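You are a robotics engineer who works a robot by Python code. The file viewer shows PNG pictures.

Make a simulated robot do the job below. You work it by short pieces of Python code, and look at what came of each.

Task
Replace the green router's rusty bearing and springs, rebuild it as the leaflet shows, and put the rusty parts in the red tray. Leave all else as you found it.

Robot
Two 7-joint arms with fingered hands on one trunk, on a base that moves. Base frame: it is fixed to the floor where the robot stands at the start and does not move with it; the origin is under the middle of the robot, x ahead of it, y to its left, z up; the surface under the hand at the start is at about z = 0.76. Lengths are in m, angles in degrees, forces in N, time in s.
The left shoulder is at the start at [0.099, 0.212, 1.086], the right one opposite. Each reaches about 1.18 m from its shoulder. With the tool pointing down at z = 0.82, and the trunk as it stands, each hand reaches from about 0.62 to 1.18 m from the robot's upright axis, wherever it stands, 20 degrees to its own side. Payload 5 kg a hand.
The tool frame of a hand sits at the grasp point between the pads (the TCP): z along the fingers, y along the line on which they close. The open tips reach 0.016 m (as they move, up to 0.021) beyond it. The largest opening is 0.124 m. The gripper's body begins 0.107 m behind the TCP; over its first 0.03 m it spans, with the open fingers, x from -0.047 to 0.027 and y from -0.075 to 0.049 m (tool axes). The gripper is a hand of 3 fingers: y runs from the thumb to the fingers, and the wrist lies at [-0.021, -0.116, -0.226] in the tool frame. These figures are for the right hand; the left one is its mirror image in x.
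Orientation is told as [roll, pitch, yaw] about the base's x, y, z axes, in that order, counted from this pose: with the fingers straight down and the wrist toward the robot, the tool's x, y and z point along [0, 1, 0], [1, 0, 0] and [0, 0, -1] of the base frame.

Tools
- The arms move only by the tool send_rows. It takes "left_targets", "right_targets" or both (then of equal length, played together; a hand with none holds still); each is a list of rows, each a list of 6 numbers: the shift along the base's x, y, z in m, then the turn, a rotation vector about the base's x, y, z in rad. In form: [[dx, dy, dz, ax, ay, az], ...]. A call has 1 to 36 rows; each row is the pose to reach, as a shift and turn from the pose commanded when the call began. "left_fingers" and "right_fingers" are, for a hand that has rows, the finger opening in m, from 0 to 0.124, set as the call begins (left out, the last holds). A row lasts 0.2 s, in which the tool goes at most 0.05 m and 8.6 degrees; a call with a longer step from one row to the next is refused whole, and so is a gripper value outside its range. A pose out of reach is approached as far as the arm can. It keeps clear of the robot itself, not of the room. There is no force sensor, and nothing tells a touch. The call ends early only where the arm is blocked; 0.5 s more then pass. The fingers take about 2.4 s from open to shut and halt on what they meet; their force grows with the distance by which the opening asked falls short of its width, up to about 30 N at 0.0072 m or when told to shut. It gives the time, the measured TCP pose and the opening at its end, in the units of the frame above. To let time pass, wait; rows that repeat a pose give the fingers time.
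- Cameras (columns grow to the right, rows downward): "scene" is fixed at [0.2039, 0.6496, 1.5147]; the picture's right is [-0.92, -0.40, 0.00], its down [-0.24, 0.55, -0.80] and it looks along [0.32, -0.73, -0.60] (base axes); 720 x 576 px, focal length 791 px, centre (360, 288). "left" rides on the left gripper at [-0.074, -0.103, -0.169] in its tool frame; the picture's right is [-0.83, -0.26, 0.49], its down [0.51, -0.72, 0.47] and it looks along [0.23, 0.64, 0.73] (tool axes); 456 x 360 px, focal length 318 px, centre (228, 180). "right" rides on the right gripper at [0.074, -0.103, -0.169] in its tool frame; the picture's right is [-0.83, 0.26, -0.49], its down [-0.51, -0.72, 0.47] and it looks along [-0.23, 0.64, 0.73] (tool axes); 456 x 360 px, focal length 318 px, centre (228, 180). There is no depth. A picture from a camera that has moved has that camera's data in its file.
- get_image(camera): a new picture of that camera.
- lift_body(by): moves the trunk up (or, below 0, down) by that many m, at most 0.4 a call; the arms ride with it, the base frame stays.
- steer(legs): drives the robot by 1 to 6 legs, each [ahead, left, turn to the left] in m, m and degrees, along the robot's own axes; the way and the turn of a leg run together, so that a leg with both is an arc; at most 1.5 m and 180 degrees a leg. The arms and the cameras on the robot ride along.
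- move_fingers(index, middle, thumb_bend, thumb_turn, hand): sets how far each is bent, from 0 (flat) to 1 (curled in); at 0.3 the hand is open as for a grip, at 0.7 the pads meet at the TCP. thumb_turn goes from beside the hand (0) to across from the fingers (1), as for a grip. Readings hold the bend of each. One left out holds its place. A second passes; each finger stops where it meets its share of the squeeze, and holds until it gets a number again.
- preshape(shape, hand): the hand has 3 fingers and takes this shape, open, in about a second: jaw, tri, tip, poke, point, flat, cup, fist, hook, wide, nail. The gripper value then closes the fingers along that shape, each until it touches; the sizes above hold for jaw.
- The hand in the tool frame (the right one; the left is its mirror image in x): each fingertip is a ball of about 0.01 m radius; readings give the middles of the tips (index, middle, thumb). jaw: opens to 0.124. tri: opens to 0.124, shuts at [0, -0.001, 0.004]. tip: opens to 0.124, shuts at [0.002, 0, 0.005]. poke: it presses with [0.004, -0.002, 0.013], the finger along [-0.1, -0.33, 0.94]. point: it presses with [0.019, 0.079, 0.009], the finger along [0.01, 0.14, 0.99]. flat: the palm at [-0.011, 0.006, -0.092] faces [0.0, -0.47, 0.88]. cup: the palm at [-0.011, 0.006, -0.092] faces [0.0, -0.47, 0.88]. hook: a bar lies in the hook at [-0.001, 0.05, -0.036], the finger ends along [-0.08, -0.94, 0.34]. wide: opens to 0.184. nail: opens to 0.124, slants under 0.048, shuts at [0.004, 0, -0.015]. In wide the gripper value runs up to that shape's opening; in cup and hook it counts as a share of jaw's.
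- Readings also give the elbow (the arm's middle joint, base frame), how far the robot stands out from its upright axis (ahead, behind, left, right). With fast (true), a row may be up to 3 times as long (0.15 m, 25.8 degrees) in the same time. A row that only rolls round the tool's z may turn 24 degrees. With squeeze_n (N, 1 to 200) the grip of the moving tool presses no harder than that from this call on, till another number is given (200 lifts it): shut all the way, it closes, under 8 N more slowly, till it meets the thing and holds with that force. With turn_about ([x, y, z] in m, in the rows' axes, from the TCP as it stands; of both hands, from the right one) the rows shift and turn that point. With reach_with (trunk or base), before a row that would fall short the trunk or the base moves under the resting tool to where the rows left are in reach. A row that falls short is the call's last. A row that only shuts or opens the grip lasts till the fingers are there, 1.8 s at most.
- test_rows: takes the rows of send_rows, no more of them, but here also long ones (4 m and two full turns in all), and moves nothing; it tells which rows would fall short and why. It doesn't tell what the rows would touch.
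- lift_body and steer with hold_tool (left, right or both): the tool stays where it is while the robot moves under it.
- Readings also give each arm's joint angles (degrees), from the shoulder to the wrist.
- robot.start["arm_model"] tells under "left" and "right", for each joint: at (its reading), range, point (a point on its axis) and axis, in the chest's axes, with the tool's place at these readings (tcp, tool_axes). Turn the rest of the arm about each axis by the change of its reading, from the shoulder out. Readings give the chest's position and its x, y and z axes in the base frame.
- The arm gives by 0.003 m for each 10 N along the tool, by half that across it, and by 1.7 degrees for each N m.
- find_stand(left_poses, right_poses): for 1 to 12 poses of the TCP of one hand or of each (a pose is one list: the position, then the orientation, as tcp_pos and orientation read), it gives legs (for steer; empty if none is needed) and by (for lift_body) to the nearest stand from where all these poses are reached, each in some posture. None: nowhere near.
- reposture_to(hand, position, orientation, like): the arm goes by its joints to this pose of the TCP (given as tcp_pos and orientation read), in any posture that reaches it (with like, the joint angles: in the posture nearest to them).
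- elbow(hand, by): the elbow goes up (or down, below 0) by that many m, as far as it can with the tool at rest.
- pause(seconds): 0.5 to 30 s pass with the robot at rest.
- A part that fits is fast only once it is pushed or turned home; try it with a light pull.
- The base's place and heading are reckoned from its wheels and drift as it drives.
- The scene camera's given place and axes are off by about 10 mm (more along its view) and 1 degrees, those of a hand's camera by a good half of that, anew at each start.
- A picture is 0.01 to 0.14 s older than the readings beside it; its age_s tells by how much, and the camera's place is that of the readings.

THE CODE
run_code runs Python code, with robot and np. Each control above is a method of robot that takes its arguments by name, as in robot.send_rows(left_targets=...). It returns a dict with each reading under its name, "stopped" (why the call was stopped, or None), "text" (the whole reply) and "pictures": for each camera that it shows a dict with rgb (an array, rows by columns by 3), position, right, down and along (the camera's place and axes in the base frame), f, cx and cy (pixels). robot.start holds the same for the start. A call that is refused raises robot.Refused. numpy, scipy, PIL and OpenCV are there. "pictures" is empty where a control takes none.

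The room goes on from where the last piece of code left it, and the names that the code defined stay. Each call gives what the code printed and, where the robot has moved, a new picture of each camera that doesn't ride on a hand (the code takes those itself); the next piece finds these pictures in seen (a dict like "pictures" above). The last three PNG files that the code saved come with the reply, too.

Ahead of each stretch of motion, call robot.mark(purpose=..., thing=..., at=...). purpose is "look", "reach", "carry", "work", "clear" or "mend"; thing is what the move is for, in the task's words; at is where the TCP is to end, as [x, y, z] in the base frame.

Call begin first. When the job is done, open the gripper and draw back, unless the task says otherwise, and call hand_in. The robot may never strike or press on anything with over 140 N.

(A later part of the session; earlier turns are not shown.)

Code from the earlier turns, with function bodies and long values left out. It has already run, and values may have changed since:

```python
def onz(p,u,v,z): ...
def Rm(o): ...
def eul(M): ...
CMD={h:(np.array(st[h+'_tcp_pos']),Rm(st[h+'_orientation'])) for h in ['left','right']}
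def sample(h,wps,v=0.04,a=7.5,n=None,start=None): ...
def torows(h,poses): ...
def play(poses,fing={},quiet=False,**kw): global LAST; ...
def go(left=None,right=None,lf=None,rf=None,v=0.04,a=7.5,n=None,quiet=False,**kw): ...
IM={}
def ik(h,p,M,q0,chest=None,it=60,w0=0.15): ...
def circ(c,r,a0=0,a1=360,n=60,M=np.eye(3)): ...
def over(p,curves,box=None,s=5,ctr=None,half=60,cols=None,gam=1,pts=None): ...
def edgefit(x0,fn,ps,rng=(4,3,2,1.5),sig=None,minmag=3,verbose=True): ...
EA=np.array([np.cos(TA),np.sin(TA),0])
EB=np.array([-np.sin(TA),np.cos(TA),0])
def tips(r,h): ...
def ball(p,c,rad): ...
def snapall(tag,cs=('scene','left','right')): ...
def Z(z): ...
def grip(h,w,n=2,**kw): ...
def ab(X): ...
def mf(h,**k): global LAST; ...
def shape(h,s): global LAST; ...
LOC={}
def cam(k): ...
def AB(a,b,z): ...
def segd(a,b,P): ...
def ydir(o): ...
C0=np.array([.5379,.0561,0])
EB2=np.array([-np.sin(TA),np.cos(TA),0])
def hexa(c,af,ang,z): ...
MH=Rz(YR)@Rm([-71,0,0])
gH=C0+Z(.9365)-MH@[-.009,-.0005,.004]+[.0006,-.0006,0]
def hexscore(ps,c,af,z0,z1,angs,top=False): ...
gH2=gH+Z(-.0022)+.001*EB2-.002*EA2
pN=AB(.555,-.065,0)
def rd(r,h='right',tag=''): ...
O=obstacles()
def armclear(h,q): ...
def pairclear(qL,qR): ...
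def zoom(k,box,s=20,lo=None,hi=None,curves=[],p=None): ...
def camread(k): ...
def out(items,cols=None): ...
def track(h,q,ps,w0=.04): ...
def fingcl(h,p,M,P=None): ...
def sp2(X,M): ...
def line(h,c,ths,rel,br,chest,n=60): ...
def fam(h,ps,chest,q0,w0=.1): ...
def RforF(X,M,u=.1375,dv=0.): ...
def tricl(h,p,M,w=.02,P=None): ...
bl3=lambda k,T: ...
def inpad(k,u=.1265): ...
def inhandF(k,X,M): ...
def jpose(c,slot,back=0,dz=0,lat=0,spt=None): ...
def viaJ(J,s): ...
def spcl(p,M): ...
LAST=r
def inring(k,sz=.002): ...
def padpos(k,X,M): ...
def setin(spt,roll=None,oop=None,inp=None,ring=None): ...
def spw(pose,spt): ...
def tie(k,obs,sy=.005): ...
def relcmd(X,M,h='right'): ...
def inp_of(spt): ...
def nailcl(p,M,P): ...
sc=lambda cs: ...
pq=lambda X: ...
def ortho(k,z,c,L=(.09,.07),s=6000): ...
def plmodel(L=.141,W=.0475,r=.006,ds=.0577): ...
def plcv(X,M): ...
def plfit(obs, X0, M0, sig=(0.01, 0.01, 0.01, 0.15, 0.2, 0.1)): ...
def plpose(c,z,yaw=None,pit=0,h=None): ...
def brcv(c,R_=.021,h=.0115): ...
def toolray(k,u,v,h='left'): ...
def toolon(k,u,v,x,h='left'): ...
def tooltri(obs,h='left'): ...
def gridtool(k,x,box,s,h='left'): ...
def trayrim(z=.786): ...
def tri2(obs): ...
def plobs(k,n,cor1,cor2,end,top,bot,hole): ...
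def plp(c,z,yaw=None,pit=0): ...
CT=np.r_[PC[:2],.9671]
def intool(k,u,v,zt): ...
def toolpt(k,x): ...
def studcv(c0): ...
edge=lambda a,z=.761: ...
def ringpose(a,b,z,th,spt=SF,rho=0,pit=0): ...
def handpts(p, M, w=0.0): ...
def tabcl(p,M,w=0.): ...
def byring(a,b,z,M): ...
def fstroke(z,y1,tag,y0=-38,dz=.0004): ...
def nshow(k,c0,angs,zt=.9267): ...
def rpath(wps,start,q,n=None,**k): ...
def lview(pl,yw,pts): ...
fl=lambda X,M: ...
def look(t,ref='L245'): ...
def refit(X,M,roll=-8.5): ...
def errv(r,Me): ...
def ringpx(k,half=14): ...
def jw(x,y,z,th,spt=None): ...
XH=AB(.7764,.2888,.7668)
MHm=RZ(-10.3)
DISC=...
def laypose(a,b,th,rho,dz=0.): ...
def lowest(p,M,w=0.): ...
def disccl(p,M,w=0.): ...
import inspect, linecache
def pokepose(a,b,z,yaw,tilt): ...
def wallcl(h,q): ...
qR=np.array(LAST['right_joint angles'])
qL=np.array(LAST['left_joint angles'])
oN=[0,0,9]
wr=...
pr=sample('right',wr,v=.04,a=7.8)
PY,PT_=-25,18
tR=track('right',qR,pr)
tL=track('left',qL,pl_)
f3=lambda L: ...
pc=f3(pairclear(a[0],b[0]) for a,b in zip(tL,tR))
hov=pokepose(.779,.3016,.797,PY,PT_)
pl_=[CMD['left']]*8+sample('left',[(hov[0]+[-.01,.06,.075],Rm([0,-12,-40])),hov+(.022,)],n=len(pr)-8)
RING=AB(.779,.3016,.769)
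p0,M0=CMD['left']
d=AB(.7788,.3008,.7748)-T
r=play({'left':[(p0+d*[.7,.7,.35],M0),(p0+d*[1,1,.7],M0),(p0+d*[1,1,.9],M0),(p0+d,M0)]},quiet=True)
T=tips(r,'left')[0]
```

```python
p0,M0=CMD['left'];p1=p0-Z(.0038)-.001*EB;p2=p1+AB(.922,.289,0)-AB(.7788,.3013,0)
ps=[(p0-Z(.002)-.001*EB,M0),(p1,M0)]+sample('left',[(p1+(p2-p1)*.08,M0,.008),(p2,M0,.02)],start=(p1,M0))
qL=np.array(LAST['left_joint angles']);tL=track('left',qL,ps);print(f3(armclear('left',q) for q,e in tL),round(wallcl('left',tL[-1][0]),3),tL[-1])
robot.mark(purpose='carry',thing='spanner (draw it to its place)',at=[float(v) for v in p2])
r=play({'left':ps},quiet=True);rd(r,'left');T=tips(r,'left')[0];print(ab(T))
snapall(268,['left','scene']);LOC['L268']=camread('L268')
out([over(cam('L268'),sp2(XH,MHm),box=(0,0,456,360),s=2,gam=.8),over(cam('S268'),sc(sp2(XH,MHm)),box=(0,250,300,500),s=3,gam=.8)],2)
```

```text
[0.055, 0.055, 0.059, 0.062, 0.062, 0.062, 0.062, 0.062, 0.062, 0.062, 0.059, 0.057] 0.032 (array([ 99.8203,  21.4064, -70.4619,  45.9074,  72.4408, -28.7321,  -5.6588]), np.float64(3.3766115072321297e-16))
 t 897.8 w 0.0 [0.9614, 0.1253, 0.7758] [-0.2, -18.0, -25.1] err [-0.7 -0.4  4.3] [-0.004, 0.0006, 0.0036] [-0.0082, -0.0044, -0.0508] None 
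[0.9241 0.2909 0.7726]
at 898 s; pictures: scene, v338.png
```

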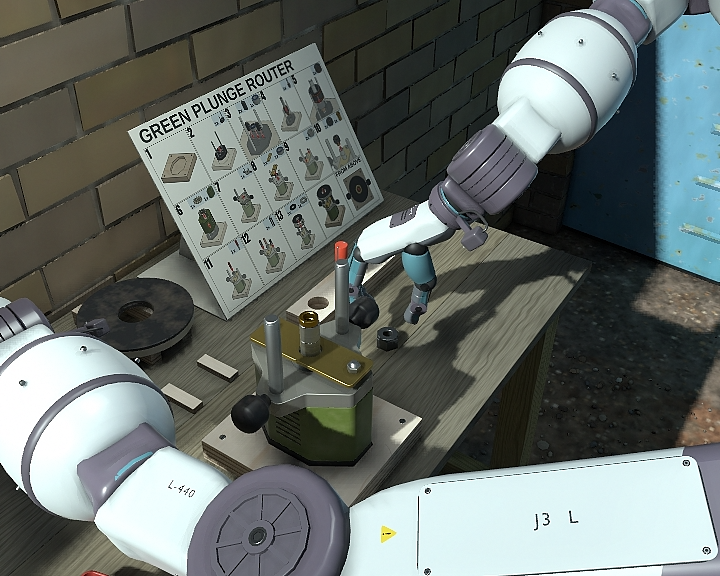

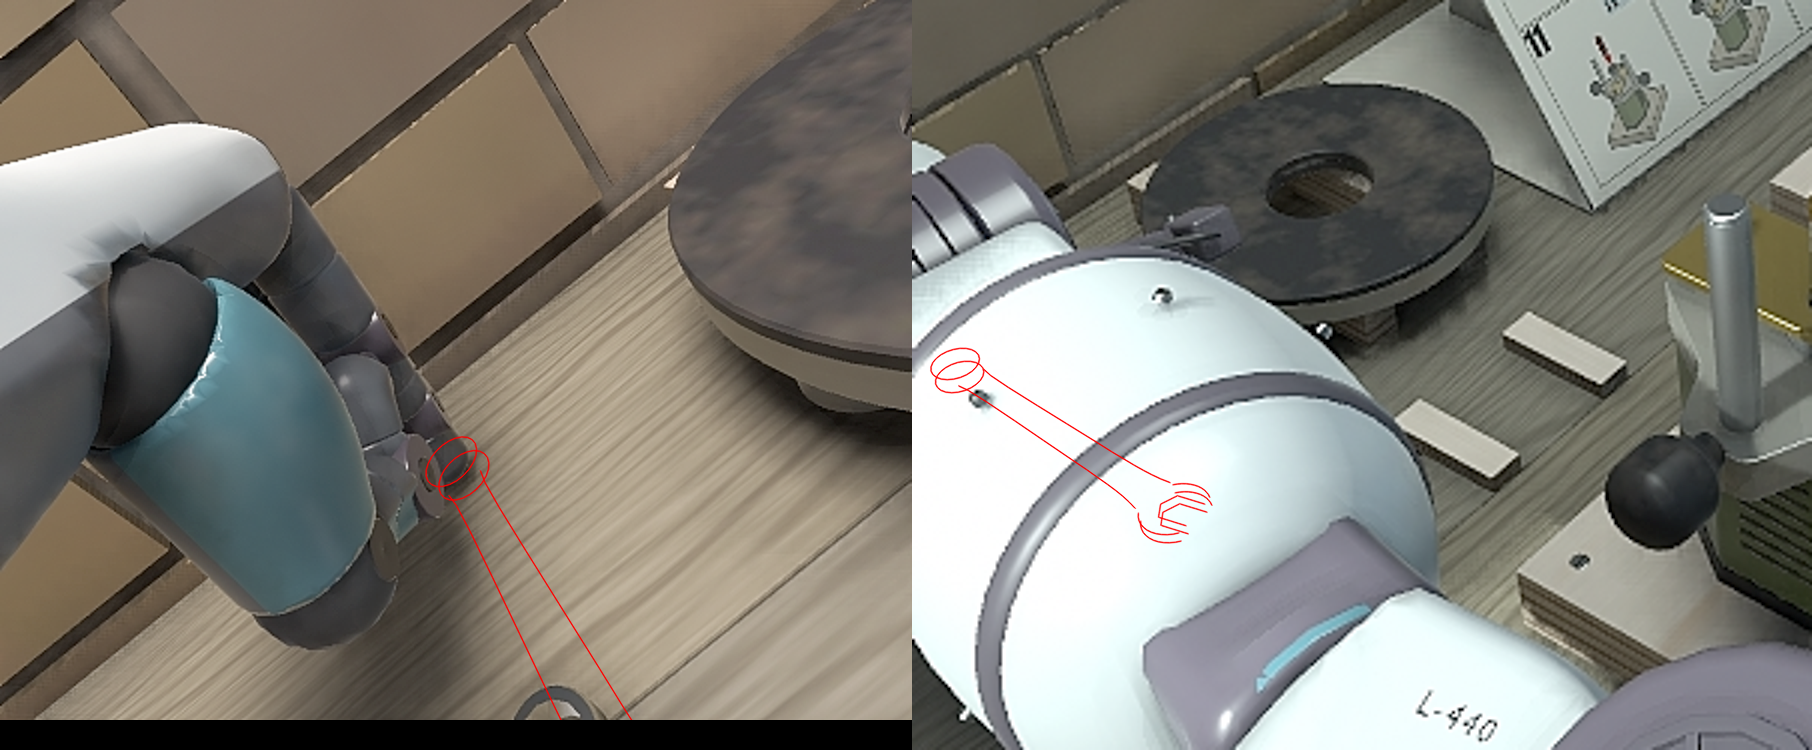

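```python
c=cam('L268')
for uv in((277,361),(277,358),(276.5,343.5)): print(uv,ab(onz(c,*uv,.769)))
out([zoom('L268',(240,325,320,360),12,curves=[circ(onz(c,277,360.5,.769),.0105)]),over(cam('R266'),[],box=(0,0,456,360),s=2)])
```

```text
(277, 361) [0.8312 0.296  0.769 ]
(277, 358) [0.8322 0.2954 0.769 ]
(276.5, 343.5) [0.8376 0.2928 0.769 ]
at 898 s; pictures: v339.png
```

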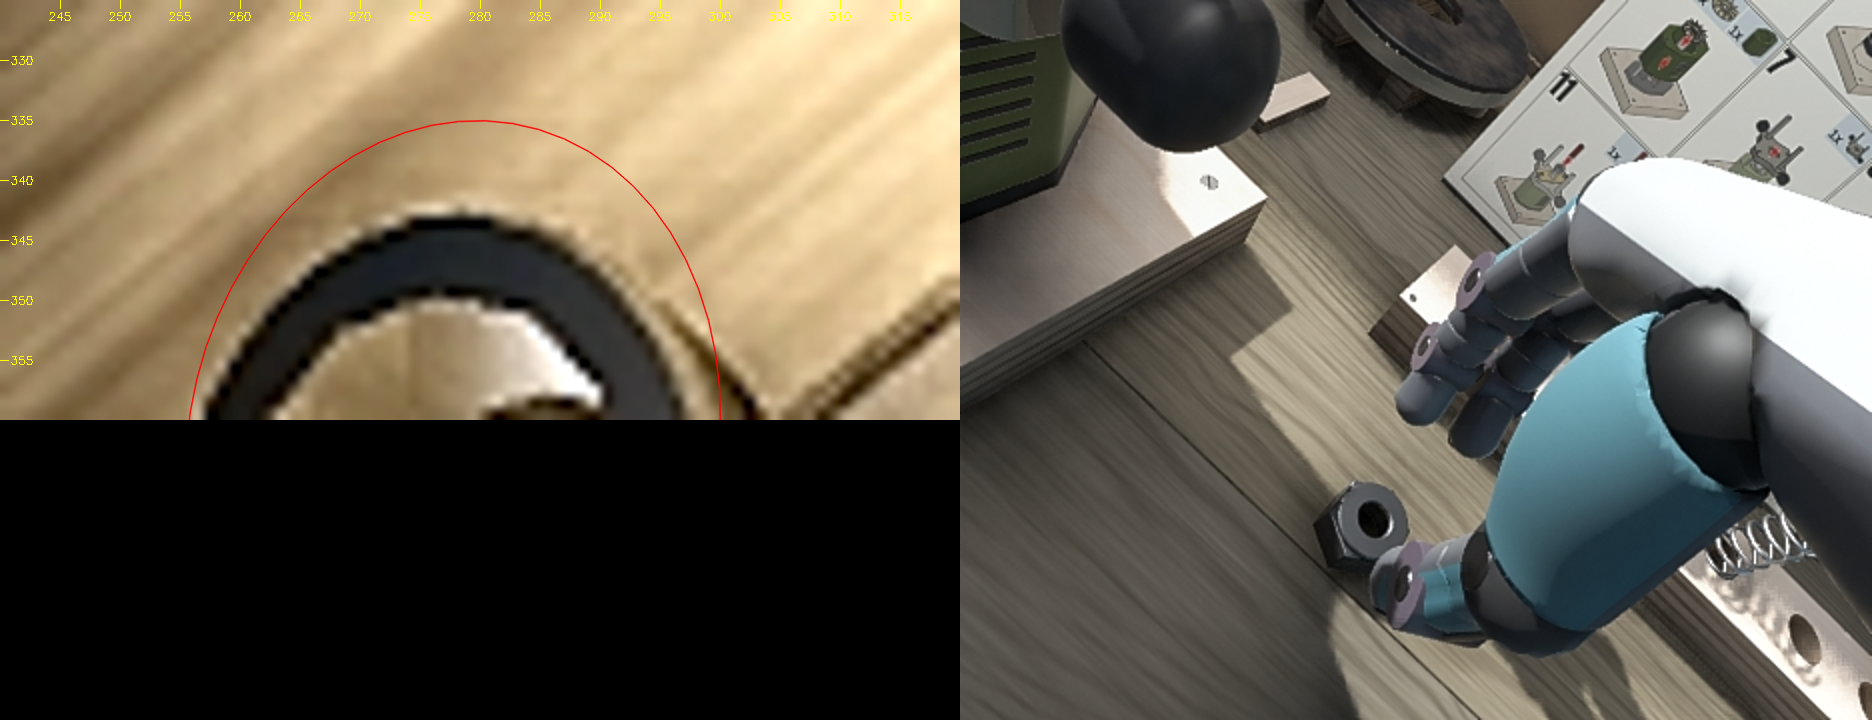

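```python
p0,M0=CMD['left'];RING=AB(.8285,.297,.769);d=RING+Z(.021)-T
robot.mark(purpose='mend',thing="spanner's ring",at=[float(v) for v in p0+d])
r=go(left=[(p0+Z(.014)+d*[.1,.1,0],M0,.014),(p0+d*[.6,.6,0]+Z(.022),M0,.03),(p0+d,M0,.025)],quiet=True);rd(r,'left');T=tips(r,'left')[0];print(ab(T),r['chest position'])
snapall(269,['left']);LOC['L269']=camread('L269')
out([zoom('L269',(205,205,285,285),10,curves=[circ(RING,.0095),circ(RING,.007),ball(cam('L269'),T,.009)]),over(cam('L269'),[],box=(0,0,456,360),s=2,gam=.8)],2)
```

```text
t 899.5 w 0.0 [0.8667, 0.1478, 0.7898] [0.0, -18.2, -25.0] err [-2.4 -1.   0.8] [-0.0049, 0.0006, 0.004] [-0.0082, -0.0044, -0.0508] None 
[0.8268 0.2952 0.7862] [-0.0546, 0.0005, 1.1845]
at 899 s; pictures: scene, v340.png
```

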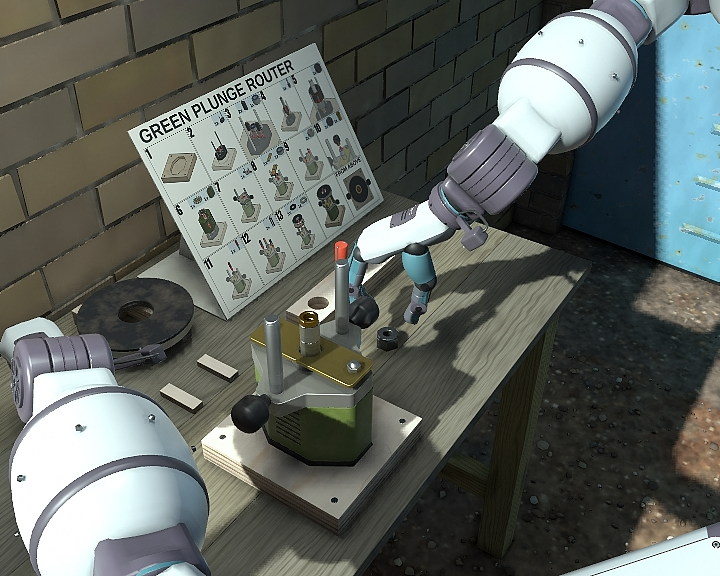

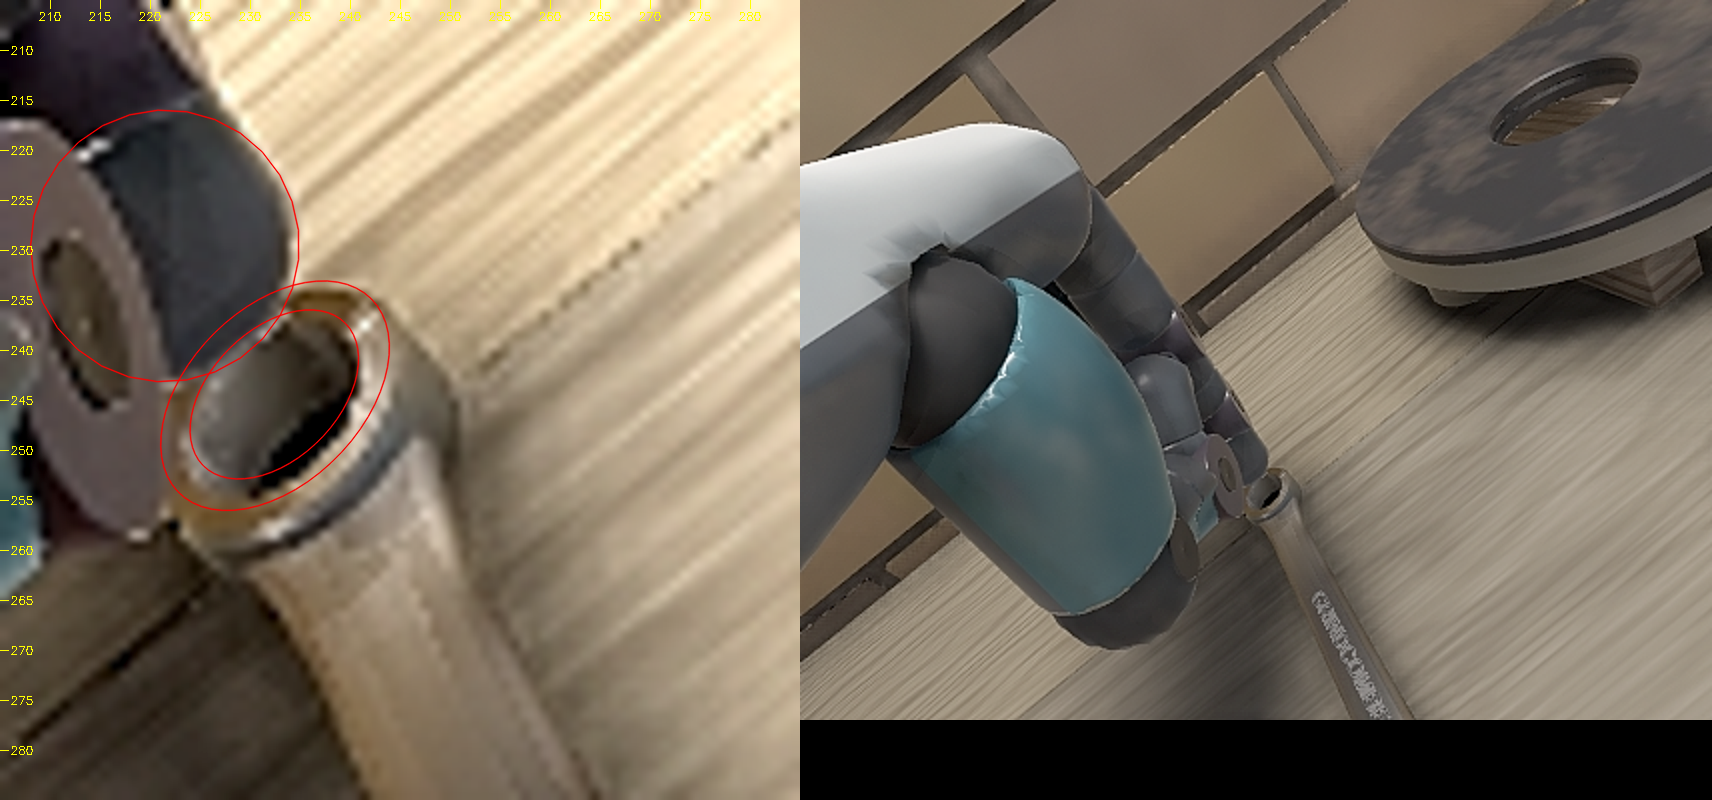

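```python
p0,M0=CMD['left'];d=AB(.828,.2968,.7753)-T;p1=p0+d
ps=[(p0+d*[1,1,.55],M0),(p0+d*[1,1,.9],M0),(p1,M0)]+[(p1+s*(EA-.08*EB),M0) for s in(.003,.008,.015,.022,.029,.034)]
robot.mark(purpose='carry',thing='spanner (draw it to its place)',at=[float(v) for v in p1+.096*EA])
r=play({'left':ps},quiet=True);rd(r,'left');T=tips(r,'left')[0];print(ab(T),r['chest position'])
snapall(270,['left']);LOC['L270']=camread('L270')
out([zoom('L270',(205,205,285,285),10,curves=[circ(np.r_[T[:2],.769],.0095),ball(cam('L270'),T,.009)]),over(cam('L270'),[],box=(0,0,456,360),s=2,gam=.8)],2)
```

```text
t 901.5 w 0.0 [0.9016, 0.1418, 0.7818] [-0.2, -18.1, -25.0] err [-2.   0.3  3.7] [-0.0049, 0.0006, 0.004] [-0.0082, -0.0044, -0.0508] None 
[0.8622 0.2955 0.7782] [-0.0545, 0.0004, 1.1845]
at 902 s; pictures: scene, v341.png
```

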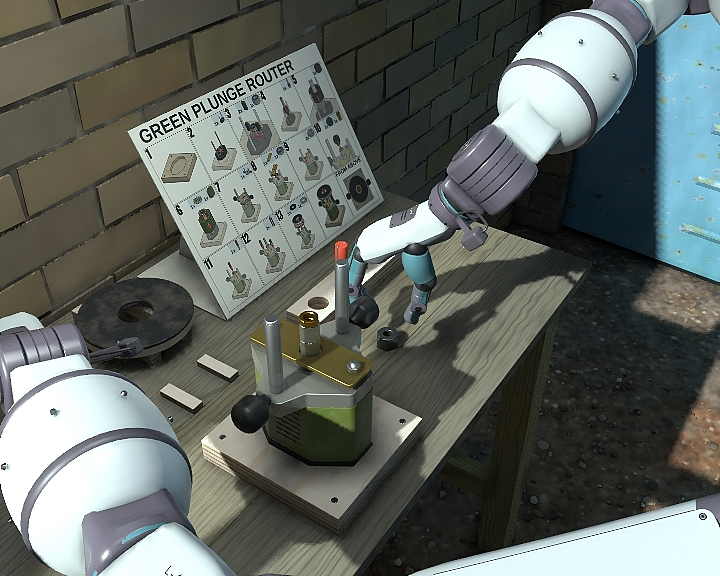

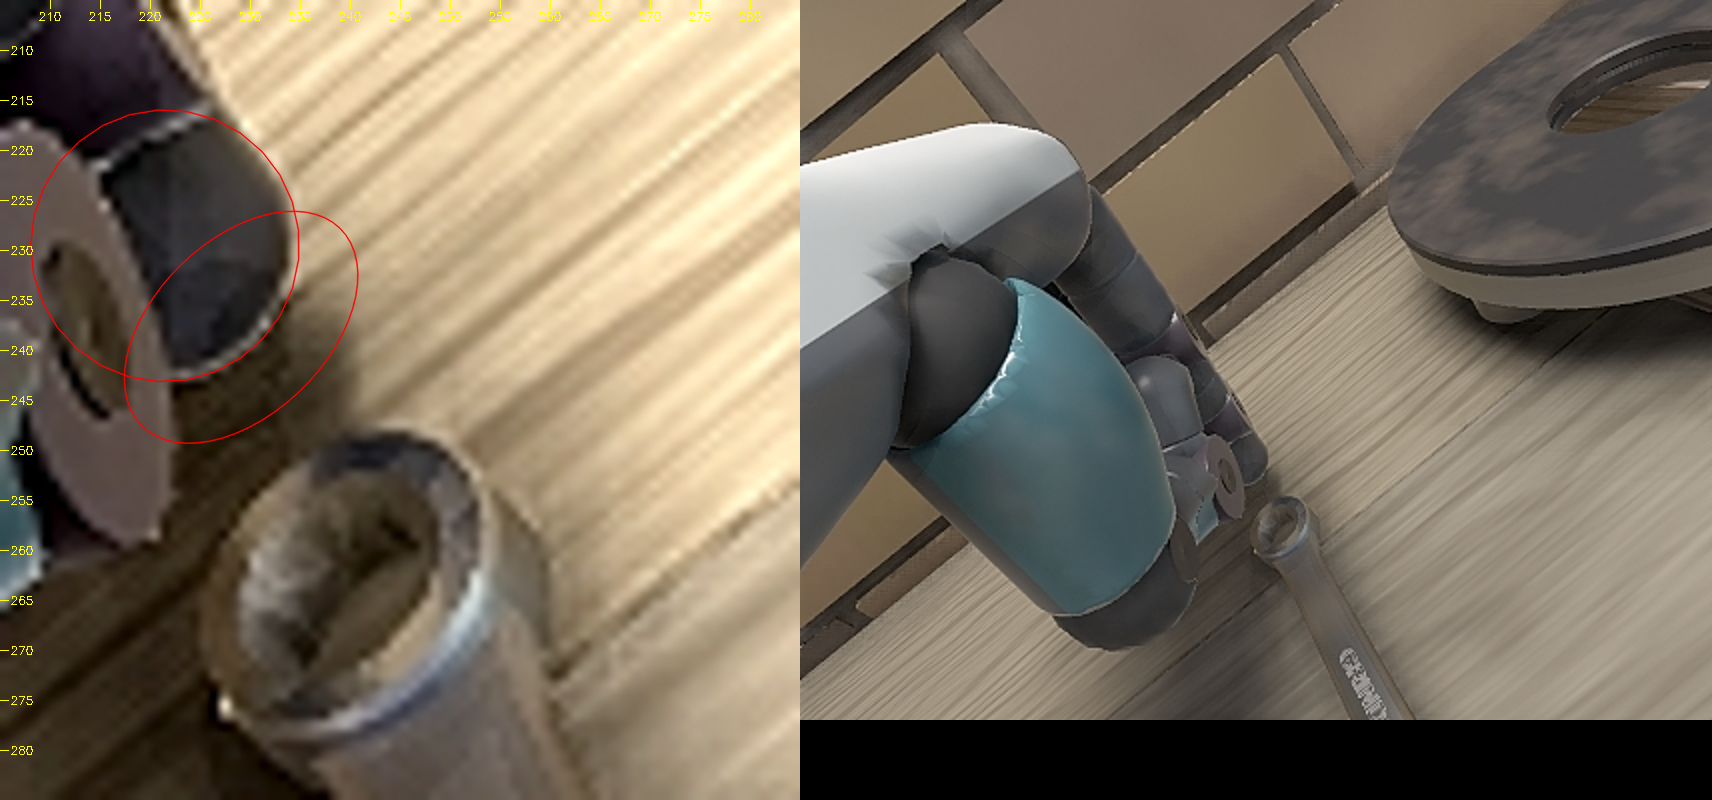

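```python
RING=onz(cam('L270'),239.3,262.3,.769);print(ab(RING))
p0,M0=CMD['left'];d=RING+Z(.002)-T+[0,0,0];p1=p0+d
ps=[(p0+Z(.006)+d*[.25,.25,0],M0),(p0+Z(.008)+d*[.8,.8,0],M0),(p0+Z(.004)+d*[1,1,0],M0),(p0+d*[1,1,.3],M0),(p0+d*[1,1,.75],M0),(p1,M0)]
robot.mark(purpose='mend',thing="spanner's ring",at=[float(v) for v in p1])
r=play({'left':ps},quiet=True);rd(r,'left');T=tips(r,'left')[0];print(ab(T),r['chest position'])
snapall(271,['left']);LOC['L271']=camread('L271')
out([zoom('L271',(205,205,285,285),10,curves=[circ(np.r_[T[:2],.769],.0095),ball(cam('L271'),T,.009)]),zoom('L267',(205,205,285,285),10)],2)
```

```text
[0.8369 0.2973 0.769 ]
 t 903.2 w 0.0 [0.877, 0.1472, 0.7805] [-0.1, -18.6, -25.0] err [-1.9 -0.5  9.6] [-0.0035, 0.0031, 0.0051] [-0.0082, -0.0044, -0.0508] None 
[0.8401 0.2971 0.7767] [-0.0563, 0.0009, 1.1842]
at 903 s; pictures: scene, v342.png
```

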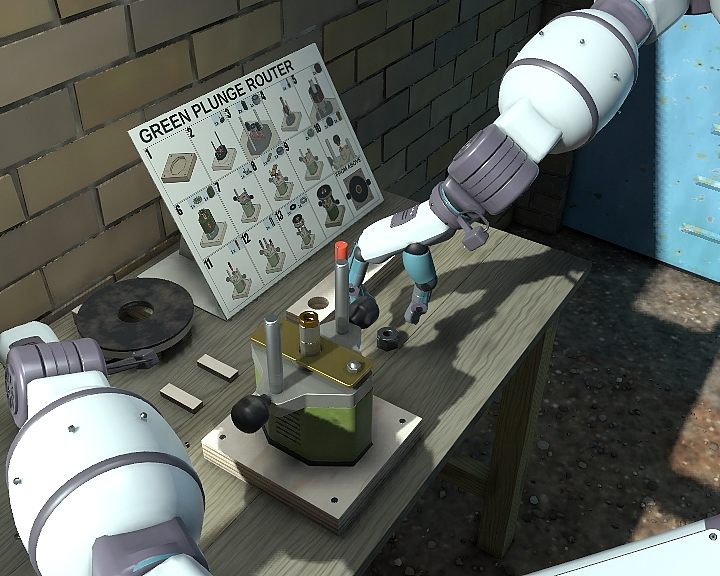

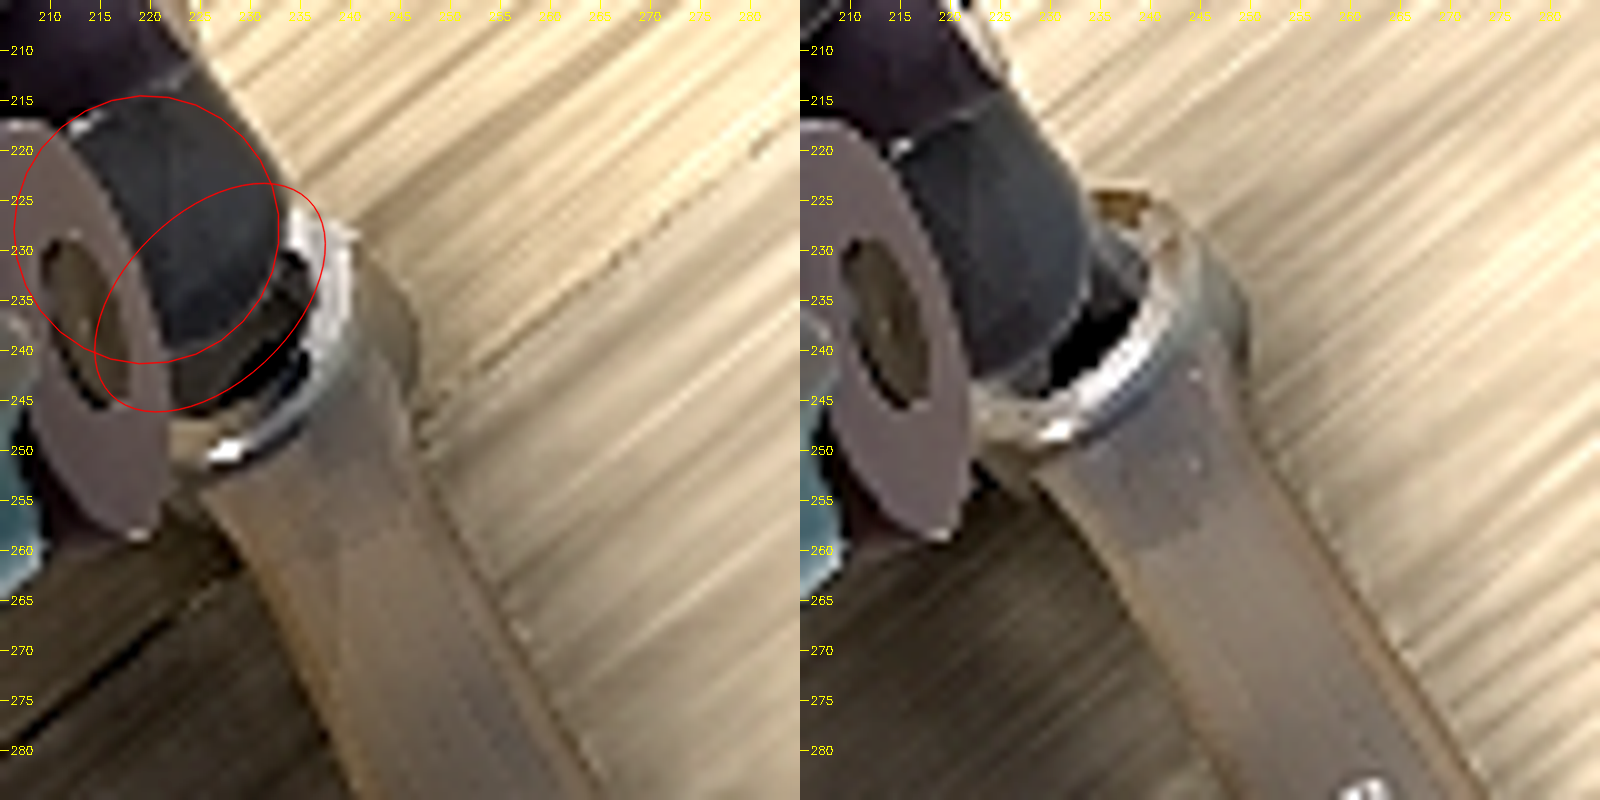

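```python
p0,M0=CMD['left'];d=AB(.925,.290,0)-AB(.838,.2972,0);p1=p0+d+Z(.0005)
ps=[(p0+d*s+Z(.0005),M0) for s in(.05,.15,.29,.44,.59,.74,.87,.96,1)]
robot.mark(purpose='carry',thing='spanner (draw it to its place)',at=[float(v) for v in p1])
r=play({'left':ps},quiet=True);rd(r,'left');T=tips(r,'left')[0];print(ab(T),r['chest position'])
snapall(272,['left']);LOC['L272']=camread('L272')
out([zoom('L272',(205,205,285,285),10,curves=[circ(np.r_[T[:2],.769],.0095),ball(cam('L272'),T,.009)]),over(cam('L272'),sp2(XH,MHm),box=(0,0,456,360),s=2,gam=.8)],2)
```

```text
t 905.5 w 0.0 [0.9625, 0.1244, 0.7806] [-0.2, -18.3, -25.0] err [-0.7 -0.7  9.2] [-0.0046, 0.0011, 0.0037] [-0.0082, -0.0044, -0.0508] None 
[0.9257 0.2895 0.7774] [-0.056, 0.001, 1.1841]
at 906 s; pictures: scene, v343.png
```

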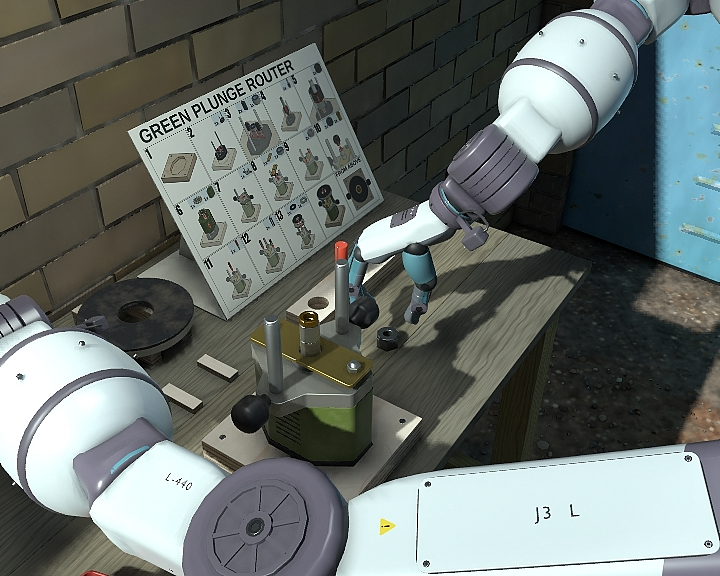

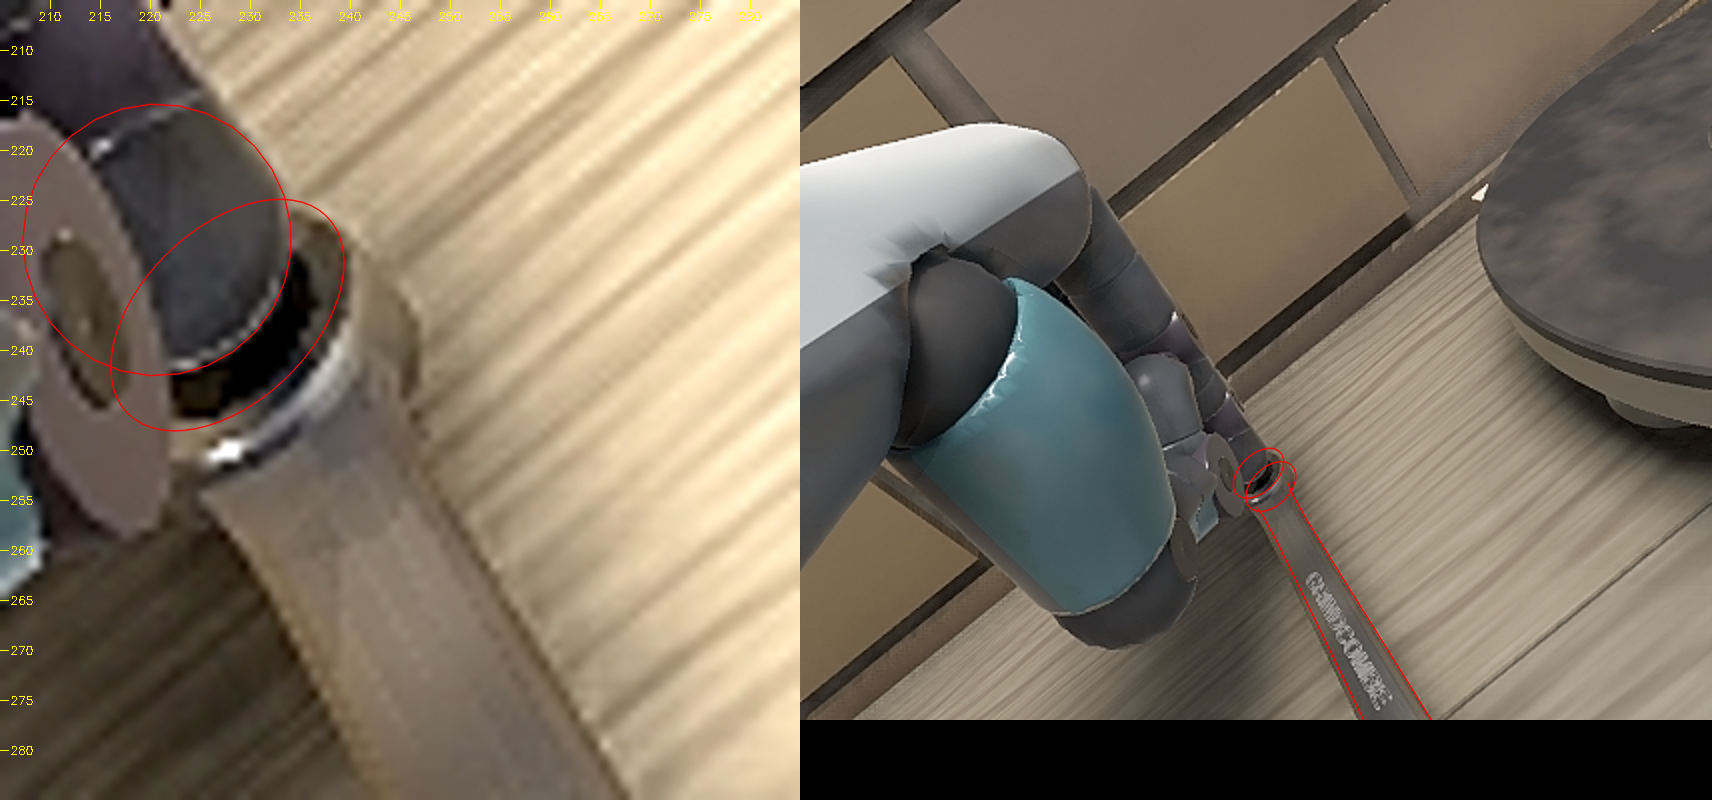

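```python
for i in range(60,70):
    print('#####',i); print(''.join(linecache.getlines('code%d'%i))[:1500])
print(gH,gH2,eul(MH),C0,CT)
for k in ['L47','L48','L55','L56','L70','L72']:
    l=IM[k]['last'];print(k,l['left_tcp_pos'],l['left_orientation'],l['left_fingertips'],l['left_bend'],l['left_joint angles'])
```

```text
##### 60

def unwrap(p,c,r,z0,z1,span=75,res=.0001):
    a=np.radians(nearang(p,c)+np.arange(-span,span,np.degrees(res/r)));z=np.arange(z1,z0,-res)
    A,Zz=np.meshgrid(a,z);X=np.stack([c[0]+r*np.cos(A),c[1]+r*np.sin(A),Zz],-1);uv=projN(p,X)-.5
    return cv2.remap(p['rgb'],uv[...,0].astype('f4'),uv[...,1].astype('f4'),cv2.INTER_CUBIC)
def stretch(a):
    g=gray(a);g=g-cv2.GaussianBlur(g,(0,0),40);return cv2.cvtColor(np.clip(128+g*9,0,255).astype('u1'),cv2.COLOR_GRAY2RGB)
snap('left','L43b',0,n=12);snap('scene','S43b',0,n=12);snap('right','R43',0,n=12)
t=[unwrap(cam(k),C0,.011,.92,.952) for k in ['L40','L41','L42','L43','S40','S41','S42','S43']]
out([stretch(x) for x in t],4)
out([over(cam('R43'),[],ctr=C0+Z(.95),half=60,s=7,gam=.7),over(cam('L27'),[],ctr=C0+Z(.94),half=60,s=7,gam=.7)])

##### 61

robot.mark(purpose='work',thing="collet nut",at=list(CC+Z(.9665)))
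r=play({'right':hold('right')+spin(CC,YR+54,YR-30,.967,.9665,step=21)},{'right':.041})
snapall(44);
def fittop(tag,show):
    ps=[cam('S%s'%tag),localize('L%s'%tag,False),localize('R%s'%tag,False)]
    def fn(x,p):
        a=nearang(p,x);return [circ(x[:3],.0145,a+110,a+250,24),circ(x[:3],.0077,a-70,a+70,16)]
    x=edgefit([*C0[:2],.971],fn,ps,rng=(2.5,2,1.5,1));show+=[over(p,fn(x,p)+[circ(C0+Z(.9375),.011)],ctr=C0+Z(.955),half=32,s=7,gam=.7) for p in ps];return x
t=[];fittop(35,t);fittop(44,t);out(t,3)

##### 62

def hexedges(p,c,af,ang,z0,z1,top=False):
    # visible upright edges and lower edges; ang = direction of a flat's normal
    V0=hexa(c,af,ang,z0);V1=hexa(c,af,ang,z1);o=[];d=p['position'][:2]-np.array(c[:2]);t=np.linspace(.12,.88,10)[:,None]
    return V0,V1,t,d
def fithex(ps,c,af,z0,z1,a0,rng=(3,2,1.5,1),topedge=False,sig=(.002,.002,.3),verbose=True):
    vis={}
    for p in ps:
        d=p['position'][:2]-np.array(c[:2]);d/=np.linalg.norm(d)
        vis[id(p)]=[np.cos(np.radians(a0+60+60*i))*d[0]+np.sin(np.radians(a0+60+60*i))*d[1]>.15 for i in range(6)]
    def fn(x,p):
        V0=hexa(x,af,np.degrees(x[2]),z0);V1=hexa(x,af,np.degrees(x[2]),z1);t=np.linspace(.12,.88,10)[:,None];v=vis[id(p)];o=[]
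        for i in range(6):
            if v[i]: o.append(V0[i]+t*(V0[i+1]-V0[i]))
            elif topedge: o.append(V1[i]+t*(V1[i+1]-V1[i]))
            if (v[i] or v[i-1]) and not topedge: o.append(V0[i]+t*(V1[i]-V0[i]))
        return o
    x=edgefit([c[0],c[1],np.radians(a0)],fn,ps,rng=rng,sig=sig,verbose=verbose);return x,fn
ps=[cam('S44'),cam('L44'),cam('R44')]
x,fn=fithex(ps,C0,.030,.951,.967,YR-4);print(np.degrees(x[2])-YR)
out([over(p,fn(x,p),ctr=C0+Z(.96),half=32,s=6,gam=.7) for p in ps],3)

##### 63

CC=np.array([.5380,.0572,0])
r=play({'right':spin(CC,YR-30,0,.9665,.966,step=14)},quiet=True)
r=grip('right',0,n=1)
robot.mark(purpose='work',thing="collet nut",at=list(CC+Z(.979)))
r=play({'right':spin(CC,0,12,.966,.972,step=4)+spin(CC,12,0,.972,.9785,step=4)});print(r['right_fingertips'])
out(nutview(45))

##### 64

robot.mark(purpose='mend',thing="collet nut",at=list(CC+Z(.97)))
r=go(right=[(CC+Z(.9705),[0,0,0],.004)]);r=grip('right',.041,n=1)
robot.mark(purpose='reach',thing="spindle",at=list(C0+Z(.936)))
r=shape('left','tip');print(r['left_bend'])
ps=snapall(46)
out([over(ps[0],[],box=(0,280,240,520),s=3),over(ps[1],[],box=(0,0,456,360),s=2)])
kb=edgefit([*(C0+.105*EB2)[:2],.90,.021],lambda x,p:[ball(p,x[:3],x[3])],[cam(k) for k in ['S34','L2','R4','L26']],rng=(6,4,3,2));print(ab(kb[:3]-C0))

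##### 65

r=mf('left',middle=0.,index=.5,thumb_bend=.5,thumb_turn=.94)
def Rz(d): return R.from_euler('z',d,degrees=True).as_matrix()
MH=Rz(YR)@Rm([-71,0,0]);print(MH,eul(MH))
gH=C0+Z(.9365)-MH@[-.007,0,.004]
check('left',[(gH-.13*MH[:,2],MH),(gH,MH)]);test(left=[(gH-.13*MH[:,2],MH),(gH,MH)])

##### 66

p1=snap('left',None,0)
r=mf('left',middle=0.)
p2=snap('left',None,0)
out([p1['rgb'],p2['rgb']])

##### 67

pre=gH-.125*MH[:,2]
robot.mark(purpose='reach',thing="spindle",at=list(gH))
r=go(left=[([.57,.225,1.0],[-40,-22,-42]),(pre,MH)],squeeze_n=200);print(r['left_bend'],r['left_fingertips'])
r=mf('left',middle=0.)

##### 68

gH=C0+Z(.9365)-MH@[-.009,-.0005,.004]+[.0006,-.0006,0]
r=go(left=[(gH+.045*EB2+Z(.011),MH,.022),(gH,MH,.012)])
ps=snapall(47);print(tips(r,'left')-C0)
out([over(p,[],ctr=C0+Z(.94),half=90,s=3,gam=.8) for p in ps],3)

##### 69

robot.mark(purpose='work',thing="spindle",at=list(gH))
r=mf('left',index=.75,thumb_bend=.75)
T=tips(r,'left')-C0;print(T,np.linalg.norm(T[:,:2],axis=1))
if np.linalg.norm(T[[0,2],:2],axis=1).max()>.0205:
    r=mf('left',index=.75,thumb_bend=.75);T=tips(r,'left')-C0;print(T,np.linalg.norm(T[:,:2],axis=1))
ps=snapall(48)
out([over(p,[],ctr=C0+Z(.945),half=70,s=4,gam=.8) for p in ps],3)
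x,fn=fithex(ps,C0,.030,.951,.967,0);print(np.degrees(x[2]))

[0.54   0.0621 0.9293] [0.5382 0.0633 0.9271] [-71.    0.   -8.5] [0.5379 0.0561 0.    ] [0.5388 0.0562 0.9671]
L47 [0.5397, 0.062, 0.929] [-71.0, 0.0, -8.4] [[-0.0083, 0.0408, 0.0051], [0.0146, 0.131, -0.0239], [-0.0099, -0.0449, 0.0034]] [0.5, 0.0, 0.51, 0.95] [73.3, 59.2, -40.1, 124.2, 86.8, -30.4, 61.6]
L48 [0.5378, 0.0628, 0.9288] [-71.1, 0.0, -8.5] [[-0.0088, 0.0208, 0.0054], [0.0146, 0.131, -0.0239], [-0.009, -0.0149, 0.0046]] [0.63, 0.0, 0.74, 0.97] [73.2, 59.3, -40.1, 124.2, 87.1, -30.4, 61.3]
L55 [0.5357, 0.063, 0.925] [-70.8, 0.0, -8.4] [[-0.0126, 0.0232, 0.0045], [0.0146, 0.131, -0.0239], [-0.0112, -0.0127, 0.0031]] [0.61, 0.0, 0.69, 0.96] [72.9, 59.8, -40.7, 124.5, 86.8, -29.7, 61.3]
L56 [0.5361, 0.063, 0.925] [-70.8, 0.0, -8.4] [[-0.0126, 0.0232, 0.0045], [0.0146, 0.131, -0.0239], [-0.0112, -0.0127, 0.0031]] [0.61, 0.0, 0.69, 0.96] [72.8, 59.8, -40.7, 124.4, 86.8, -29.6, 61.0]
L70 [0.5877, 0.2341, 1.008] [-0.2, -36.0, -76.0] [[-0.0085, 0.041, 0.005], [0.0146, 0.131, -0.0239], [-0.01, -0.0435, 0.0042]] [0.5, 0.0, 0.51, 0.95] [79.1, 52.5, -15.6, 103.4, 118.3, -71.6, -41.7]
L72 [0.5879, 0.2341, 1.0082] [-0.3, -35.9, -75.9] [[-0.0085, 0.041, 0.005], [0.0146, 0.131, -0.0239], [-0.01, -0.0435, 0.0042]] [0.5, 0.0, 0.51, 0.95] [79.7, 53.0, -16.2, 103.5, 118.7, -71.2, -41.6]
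at 906 s; pictures: none, as the robot has not moved
```

```python
snapall(273,['right']);LOC['R273']=camread('R273');c=cam('R273');rd(LAST)
def fn(x,p): return [circ(x[:3],.0143,0,360,40),circ(x[:3],.0075,0,360,24)]
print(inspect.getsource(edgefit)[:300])
x=edgefit([*pN[:2],.782],fn,[c],rng=(3,2.5,2,1.5,1),sig=(.003,.003,.0003));print(x,pN)
angs=np.arange(-30,30,1.5);sco=hexscore([c],x,.030,.761,.7785,angs);print('hex',angs[sco.argmax()])
out([over(c,fn(x,c)+[hexa(x,.03,angs[sco.argmax()],.761)],ctr=pN+Z(.775),half=45,s=8,gam=.8)])
qR=np.array(LAST['right_joint angles']);qL=np.array(LAST['left_joint angles'])
p0,M0=CMD['left'];pre=gH-.125*MH[:,2];VIA=(np.array([.62,.28,1.0]),Rm([-52,-4,-12]))
wl=[(p0+Z(.03)-.005*EA,M0,.02),([.86,.19,.88],Rm([-12,-16,-22])),VIA]
pl_=sample('left',wl+[(pre,MH),(gH+.045*EB2+Z(.011),MH),(gH2,MH)]);tL=track('left',qL,pl_);print(f3(armclear('left',q) for q,e in tL),tL[-1])
for y in(-62,-17,43):
    q,e=ik('right',np.array([.5415,.056,.963]),Rm([0,0,y]),np.array([147,30,-96,121,-110,80,-95]),w0=.04);print(y,q.round(),round(e,4),round(pairclear(tL[-1][0],q),3))
```

```text
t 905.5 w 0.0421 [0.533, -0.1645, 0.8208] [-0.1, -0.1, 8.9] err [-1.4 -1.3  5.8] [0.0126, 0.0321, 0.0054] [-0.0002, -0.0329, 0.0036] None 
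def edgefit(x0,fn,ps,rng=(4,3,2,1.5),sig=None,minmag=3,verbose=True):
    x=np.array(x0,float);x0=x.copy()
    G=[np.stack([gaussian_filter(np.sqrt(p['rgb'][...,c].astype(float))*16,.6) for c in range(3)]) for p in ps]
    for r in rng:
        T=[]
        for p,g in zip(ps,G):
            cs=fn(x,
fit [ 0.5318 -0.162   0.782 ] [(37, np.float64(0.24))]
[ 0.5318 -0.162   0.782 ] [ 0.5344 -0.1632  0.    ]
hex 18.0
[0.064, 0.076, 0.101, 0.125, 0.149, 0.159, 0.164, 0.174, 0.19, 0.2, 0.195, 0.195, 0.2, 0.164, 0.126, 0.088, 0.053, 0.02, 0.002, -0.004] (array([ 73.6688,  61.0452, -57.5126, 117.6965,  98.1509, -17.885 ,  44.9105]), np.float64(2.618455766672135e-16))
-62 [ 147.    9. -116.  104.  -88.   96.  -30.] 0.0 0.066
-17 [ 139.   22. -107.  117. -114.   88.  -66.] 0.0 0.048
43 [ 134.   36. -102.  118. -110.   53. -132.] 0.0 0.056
at 906 s; pictures: v344.png
```

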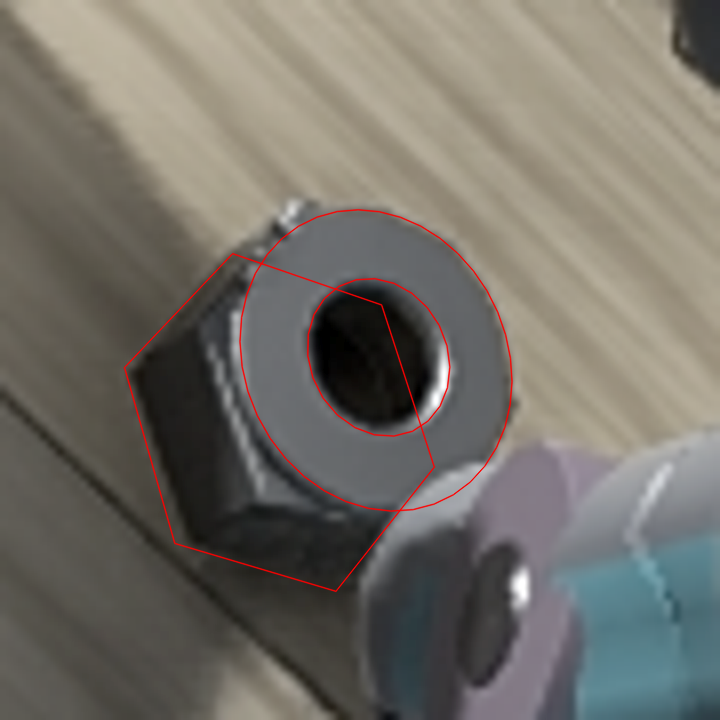

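```python
oN=[0,0,17];ER=np.array([-.0006,-.0008,.0057]);gNp=np.array([.5318,-.1620,.7748])+.001*ydir(oN)+[0,.0004,0]-ER
pl_=sample('left',wl,v=.04,a=7.5);n=len(pl_)
pr=sample('right',[(gNp+Z(.024),Rm(oN),.015),(gNp,Rm(oN),.008)],n=8);pr=[CMD['right']]*(n-8)+pr
robot.mark(purpose='reach',thing='collet nut (right), spindle (left)',at=[float(v) for v in gNp])
r=play({'left':pl_,'right':pr},quiet=True,squeeze_n=200);rd(r);rd(r,'left')
r=grip('right',0,n=4)
r=shape('left','tip');r=mf('left',middle=0.,index=.5,thumb_bend=.5,thumb_turn=.94)
snapall(274);LOC['R274']=camread('R274');LOC['L274']=camread('L274')
out([over(cam('R274'),[],ctr=pN+Z(.775),half=60,s=5,gam=.8),over(cam('S274'),[],ctr=pN+Z(.775),half=40,s=7,gam=.8),over(cam('S274'),sc(sp2(XH,MHm)),box=(0,300,150,450),s=4,gam=.8),over(cam('L274'),[],box=(0,0,456,360),s=2)],3)
```

```text
t 909.0 w 0.0421 [0.5316, -0.1597, 0.7766] [0.0, 0.2, 16.9] err [-1.8  0.8  7.5] [0.0126, 0.0321, 0.0054] [-0.0002, -0.0329, 0.0036] None 
 t 909.0 w 0.0 [0.6174, 0.2787, 1.0037] [-51.8, -4.0, -11.8] err [-2.6 -1.3  3.7] [-0.0053, 0.0011, 0.0039] [-0.0082, -0.0044, -0.0508] None 
right t 910.3 w 0.0231 tips [[0.0125, 0.0188, 0.0054], [-0.0119, 0.0189, 0.0052], [0.0003, -0.0273, 0.0047]] err [-1.1 -0.9  7.6] [-0.1, 0.3, 16.9] None
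left tip 0.1159 [[0.0001, 0.0693, 0.0038], [0.0129, -0.004, -0.0553], [-0.0008, -0.0678, 0.0028]]
left t 912.7 w 0.0912 [0.34, 0.77, 0.48, 0.95] tips [[-0.0081, 0.0625, 0.0059], [0.0141, 0.0114, -0.026], [-0.0109, -0.0433, 0.0033]] err [-3.  -0.3  4.7] [-51.8, -4.0, -11.8] None
at 913 s; pictures: scene, v345.png
```

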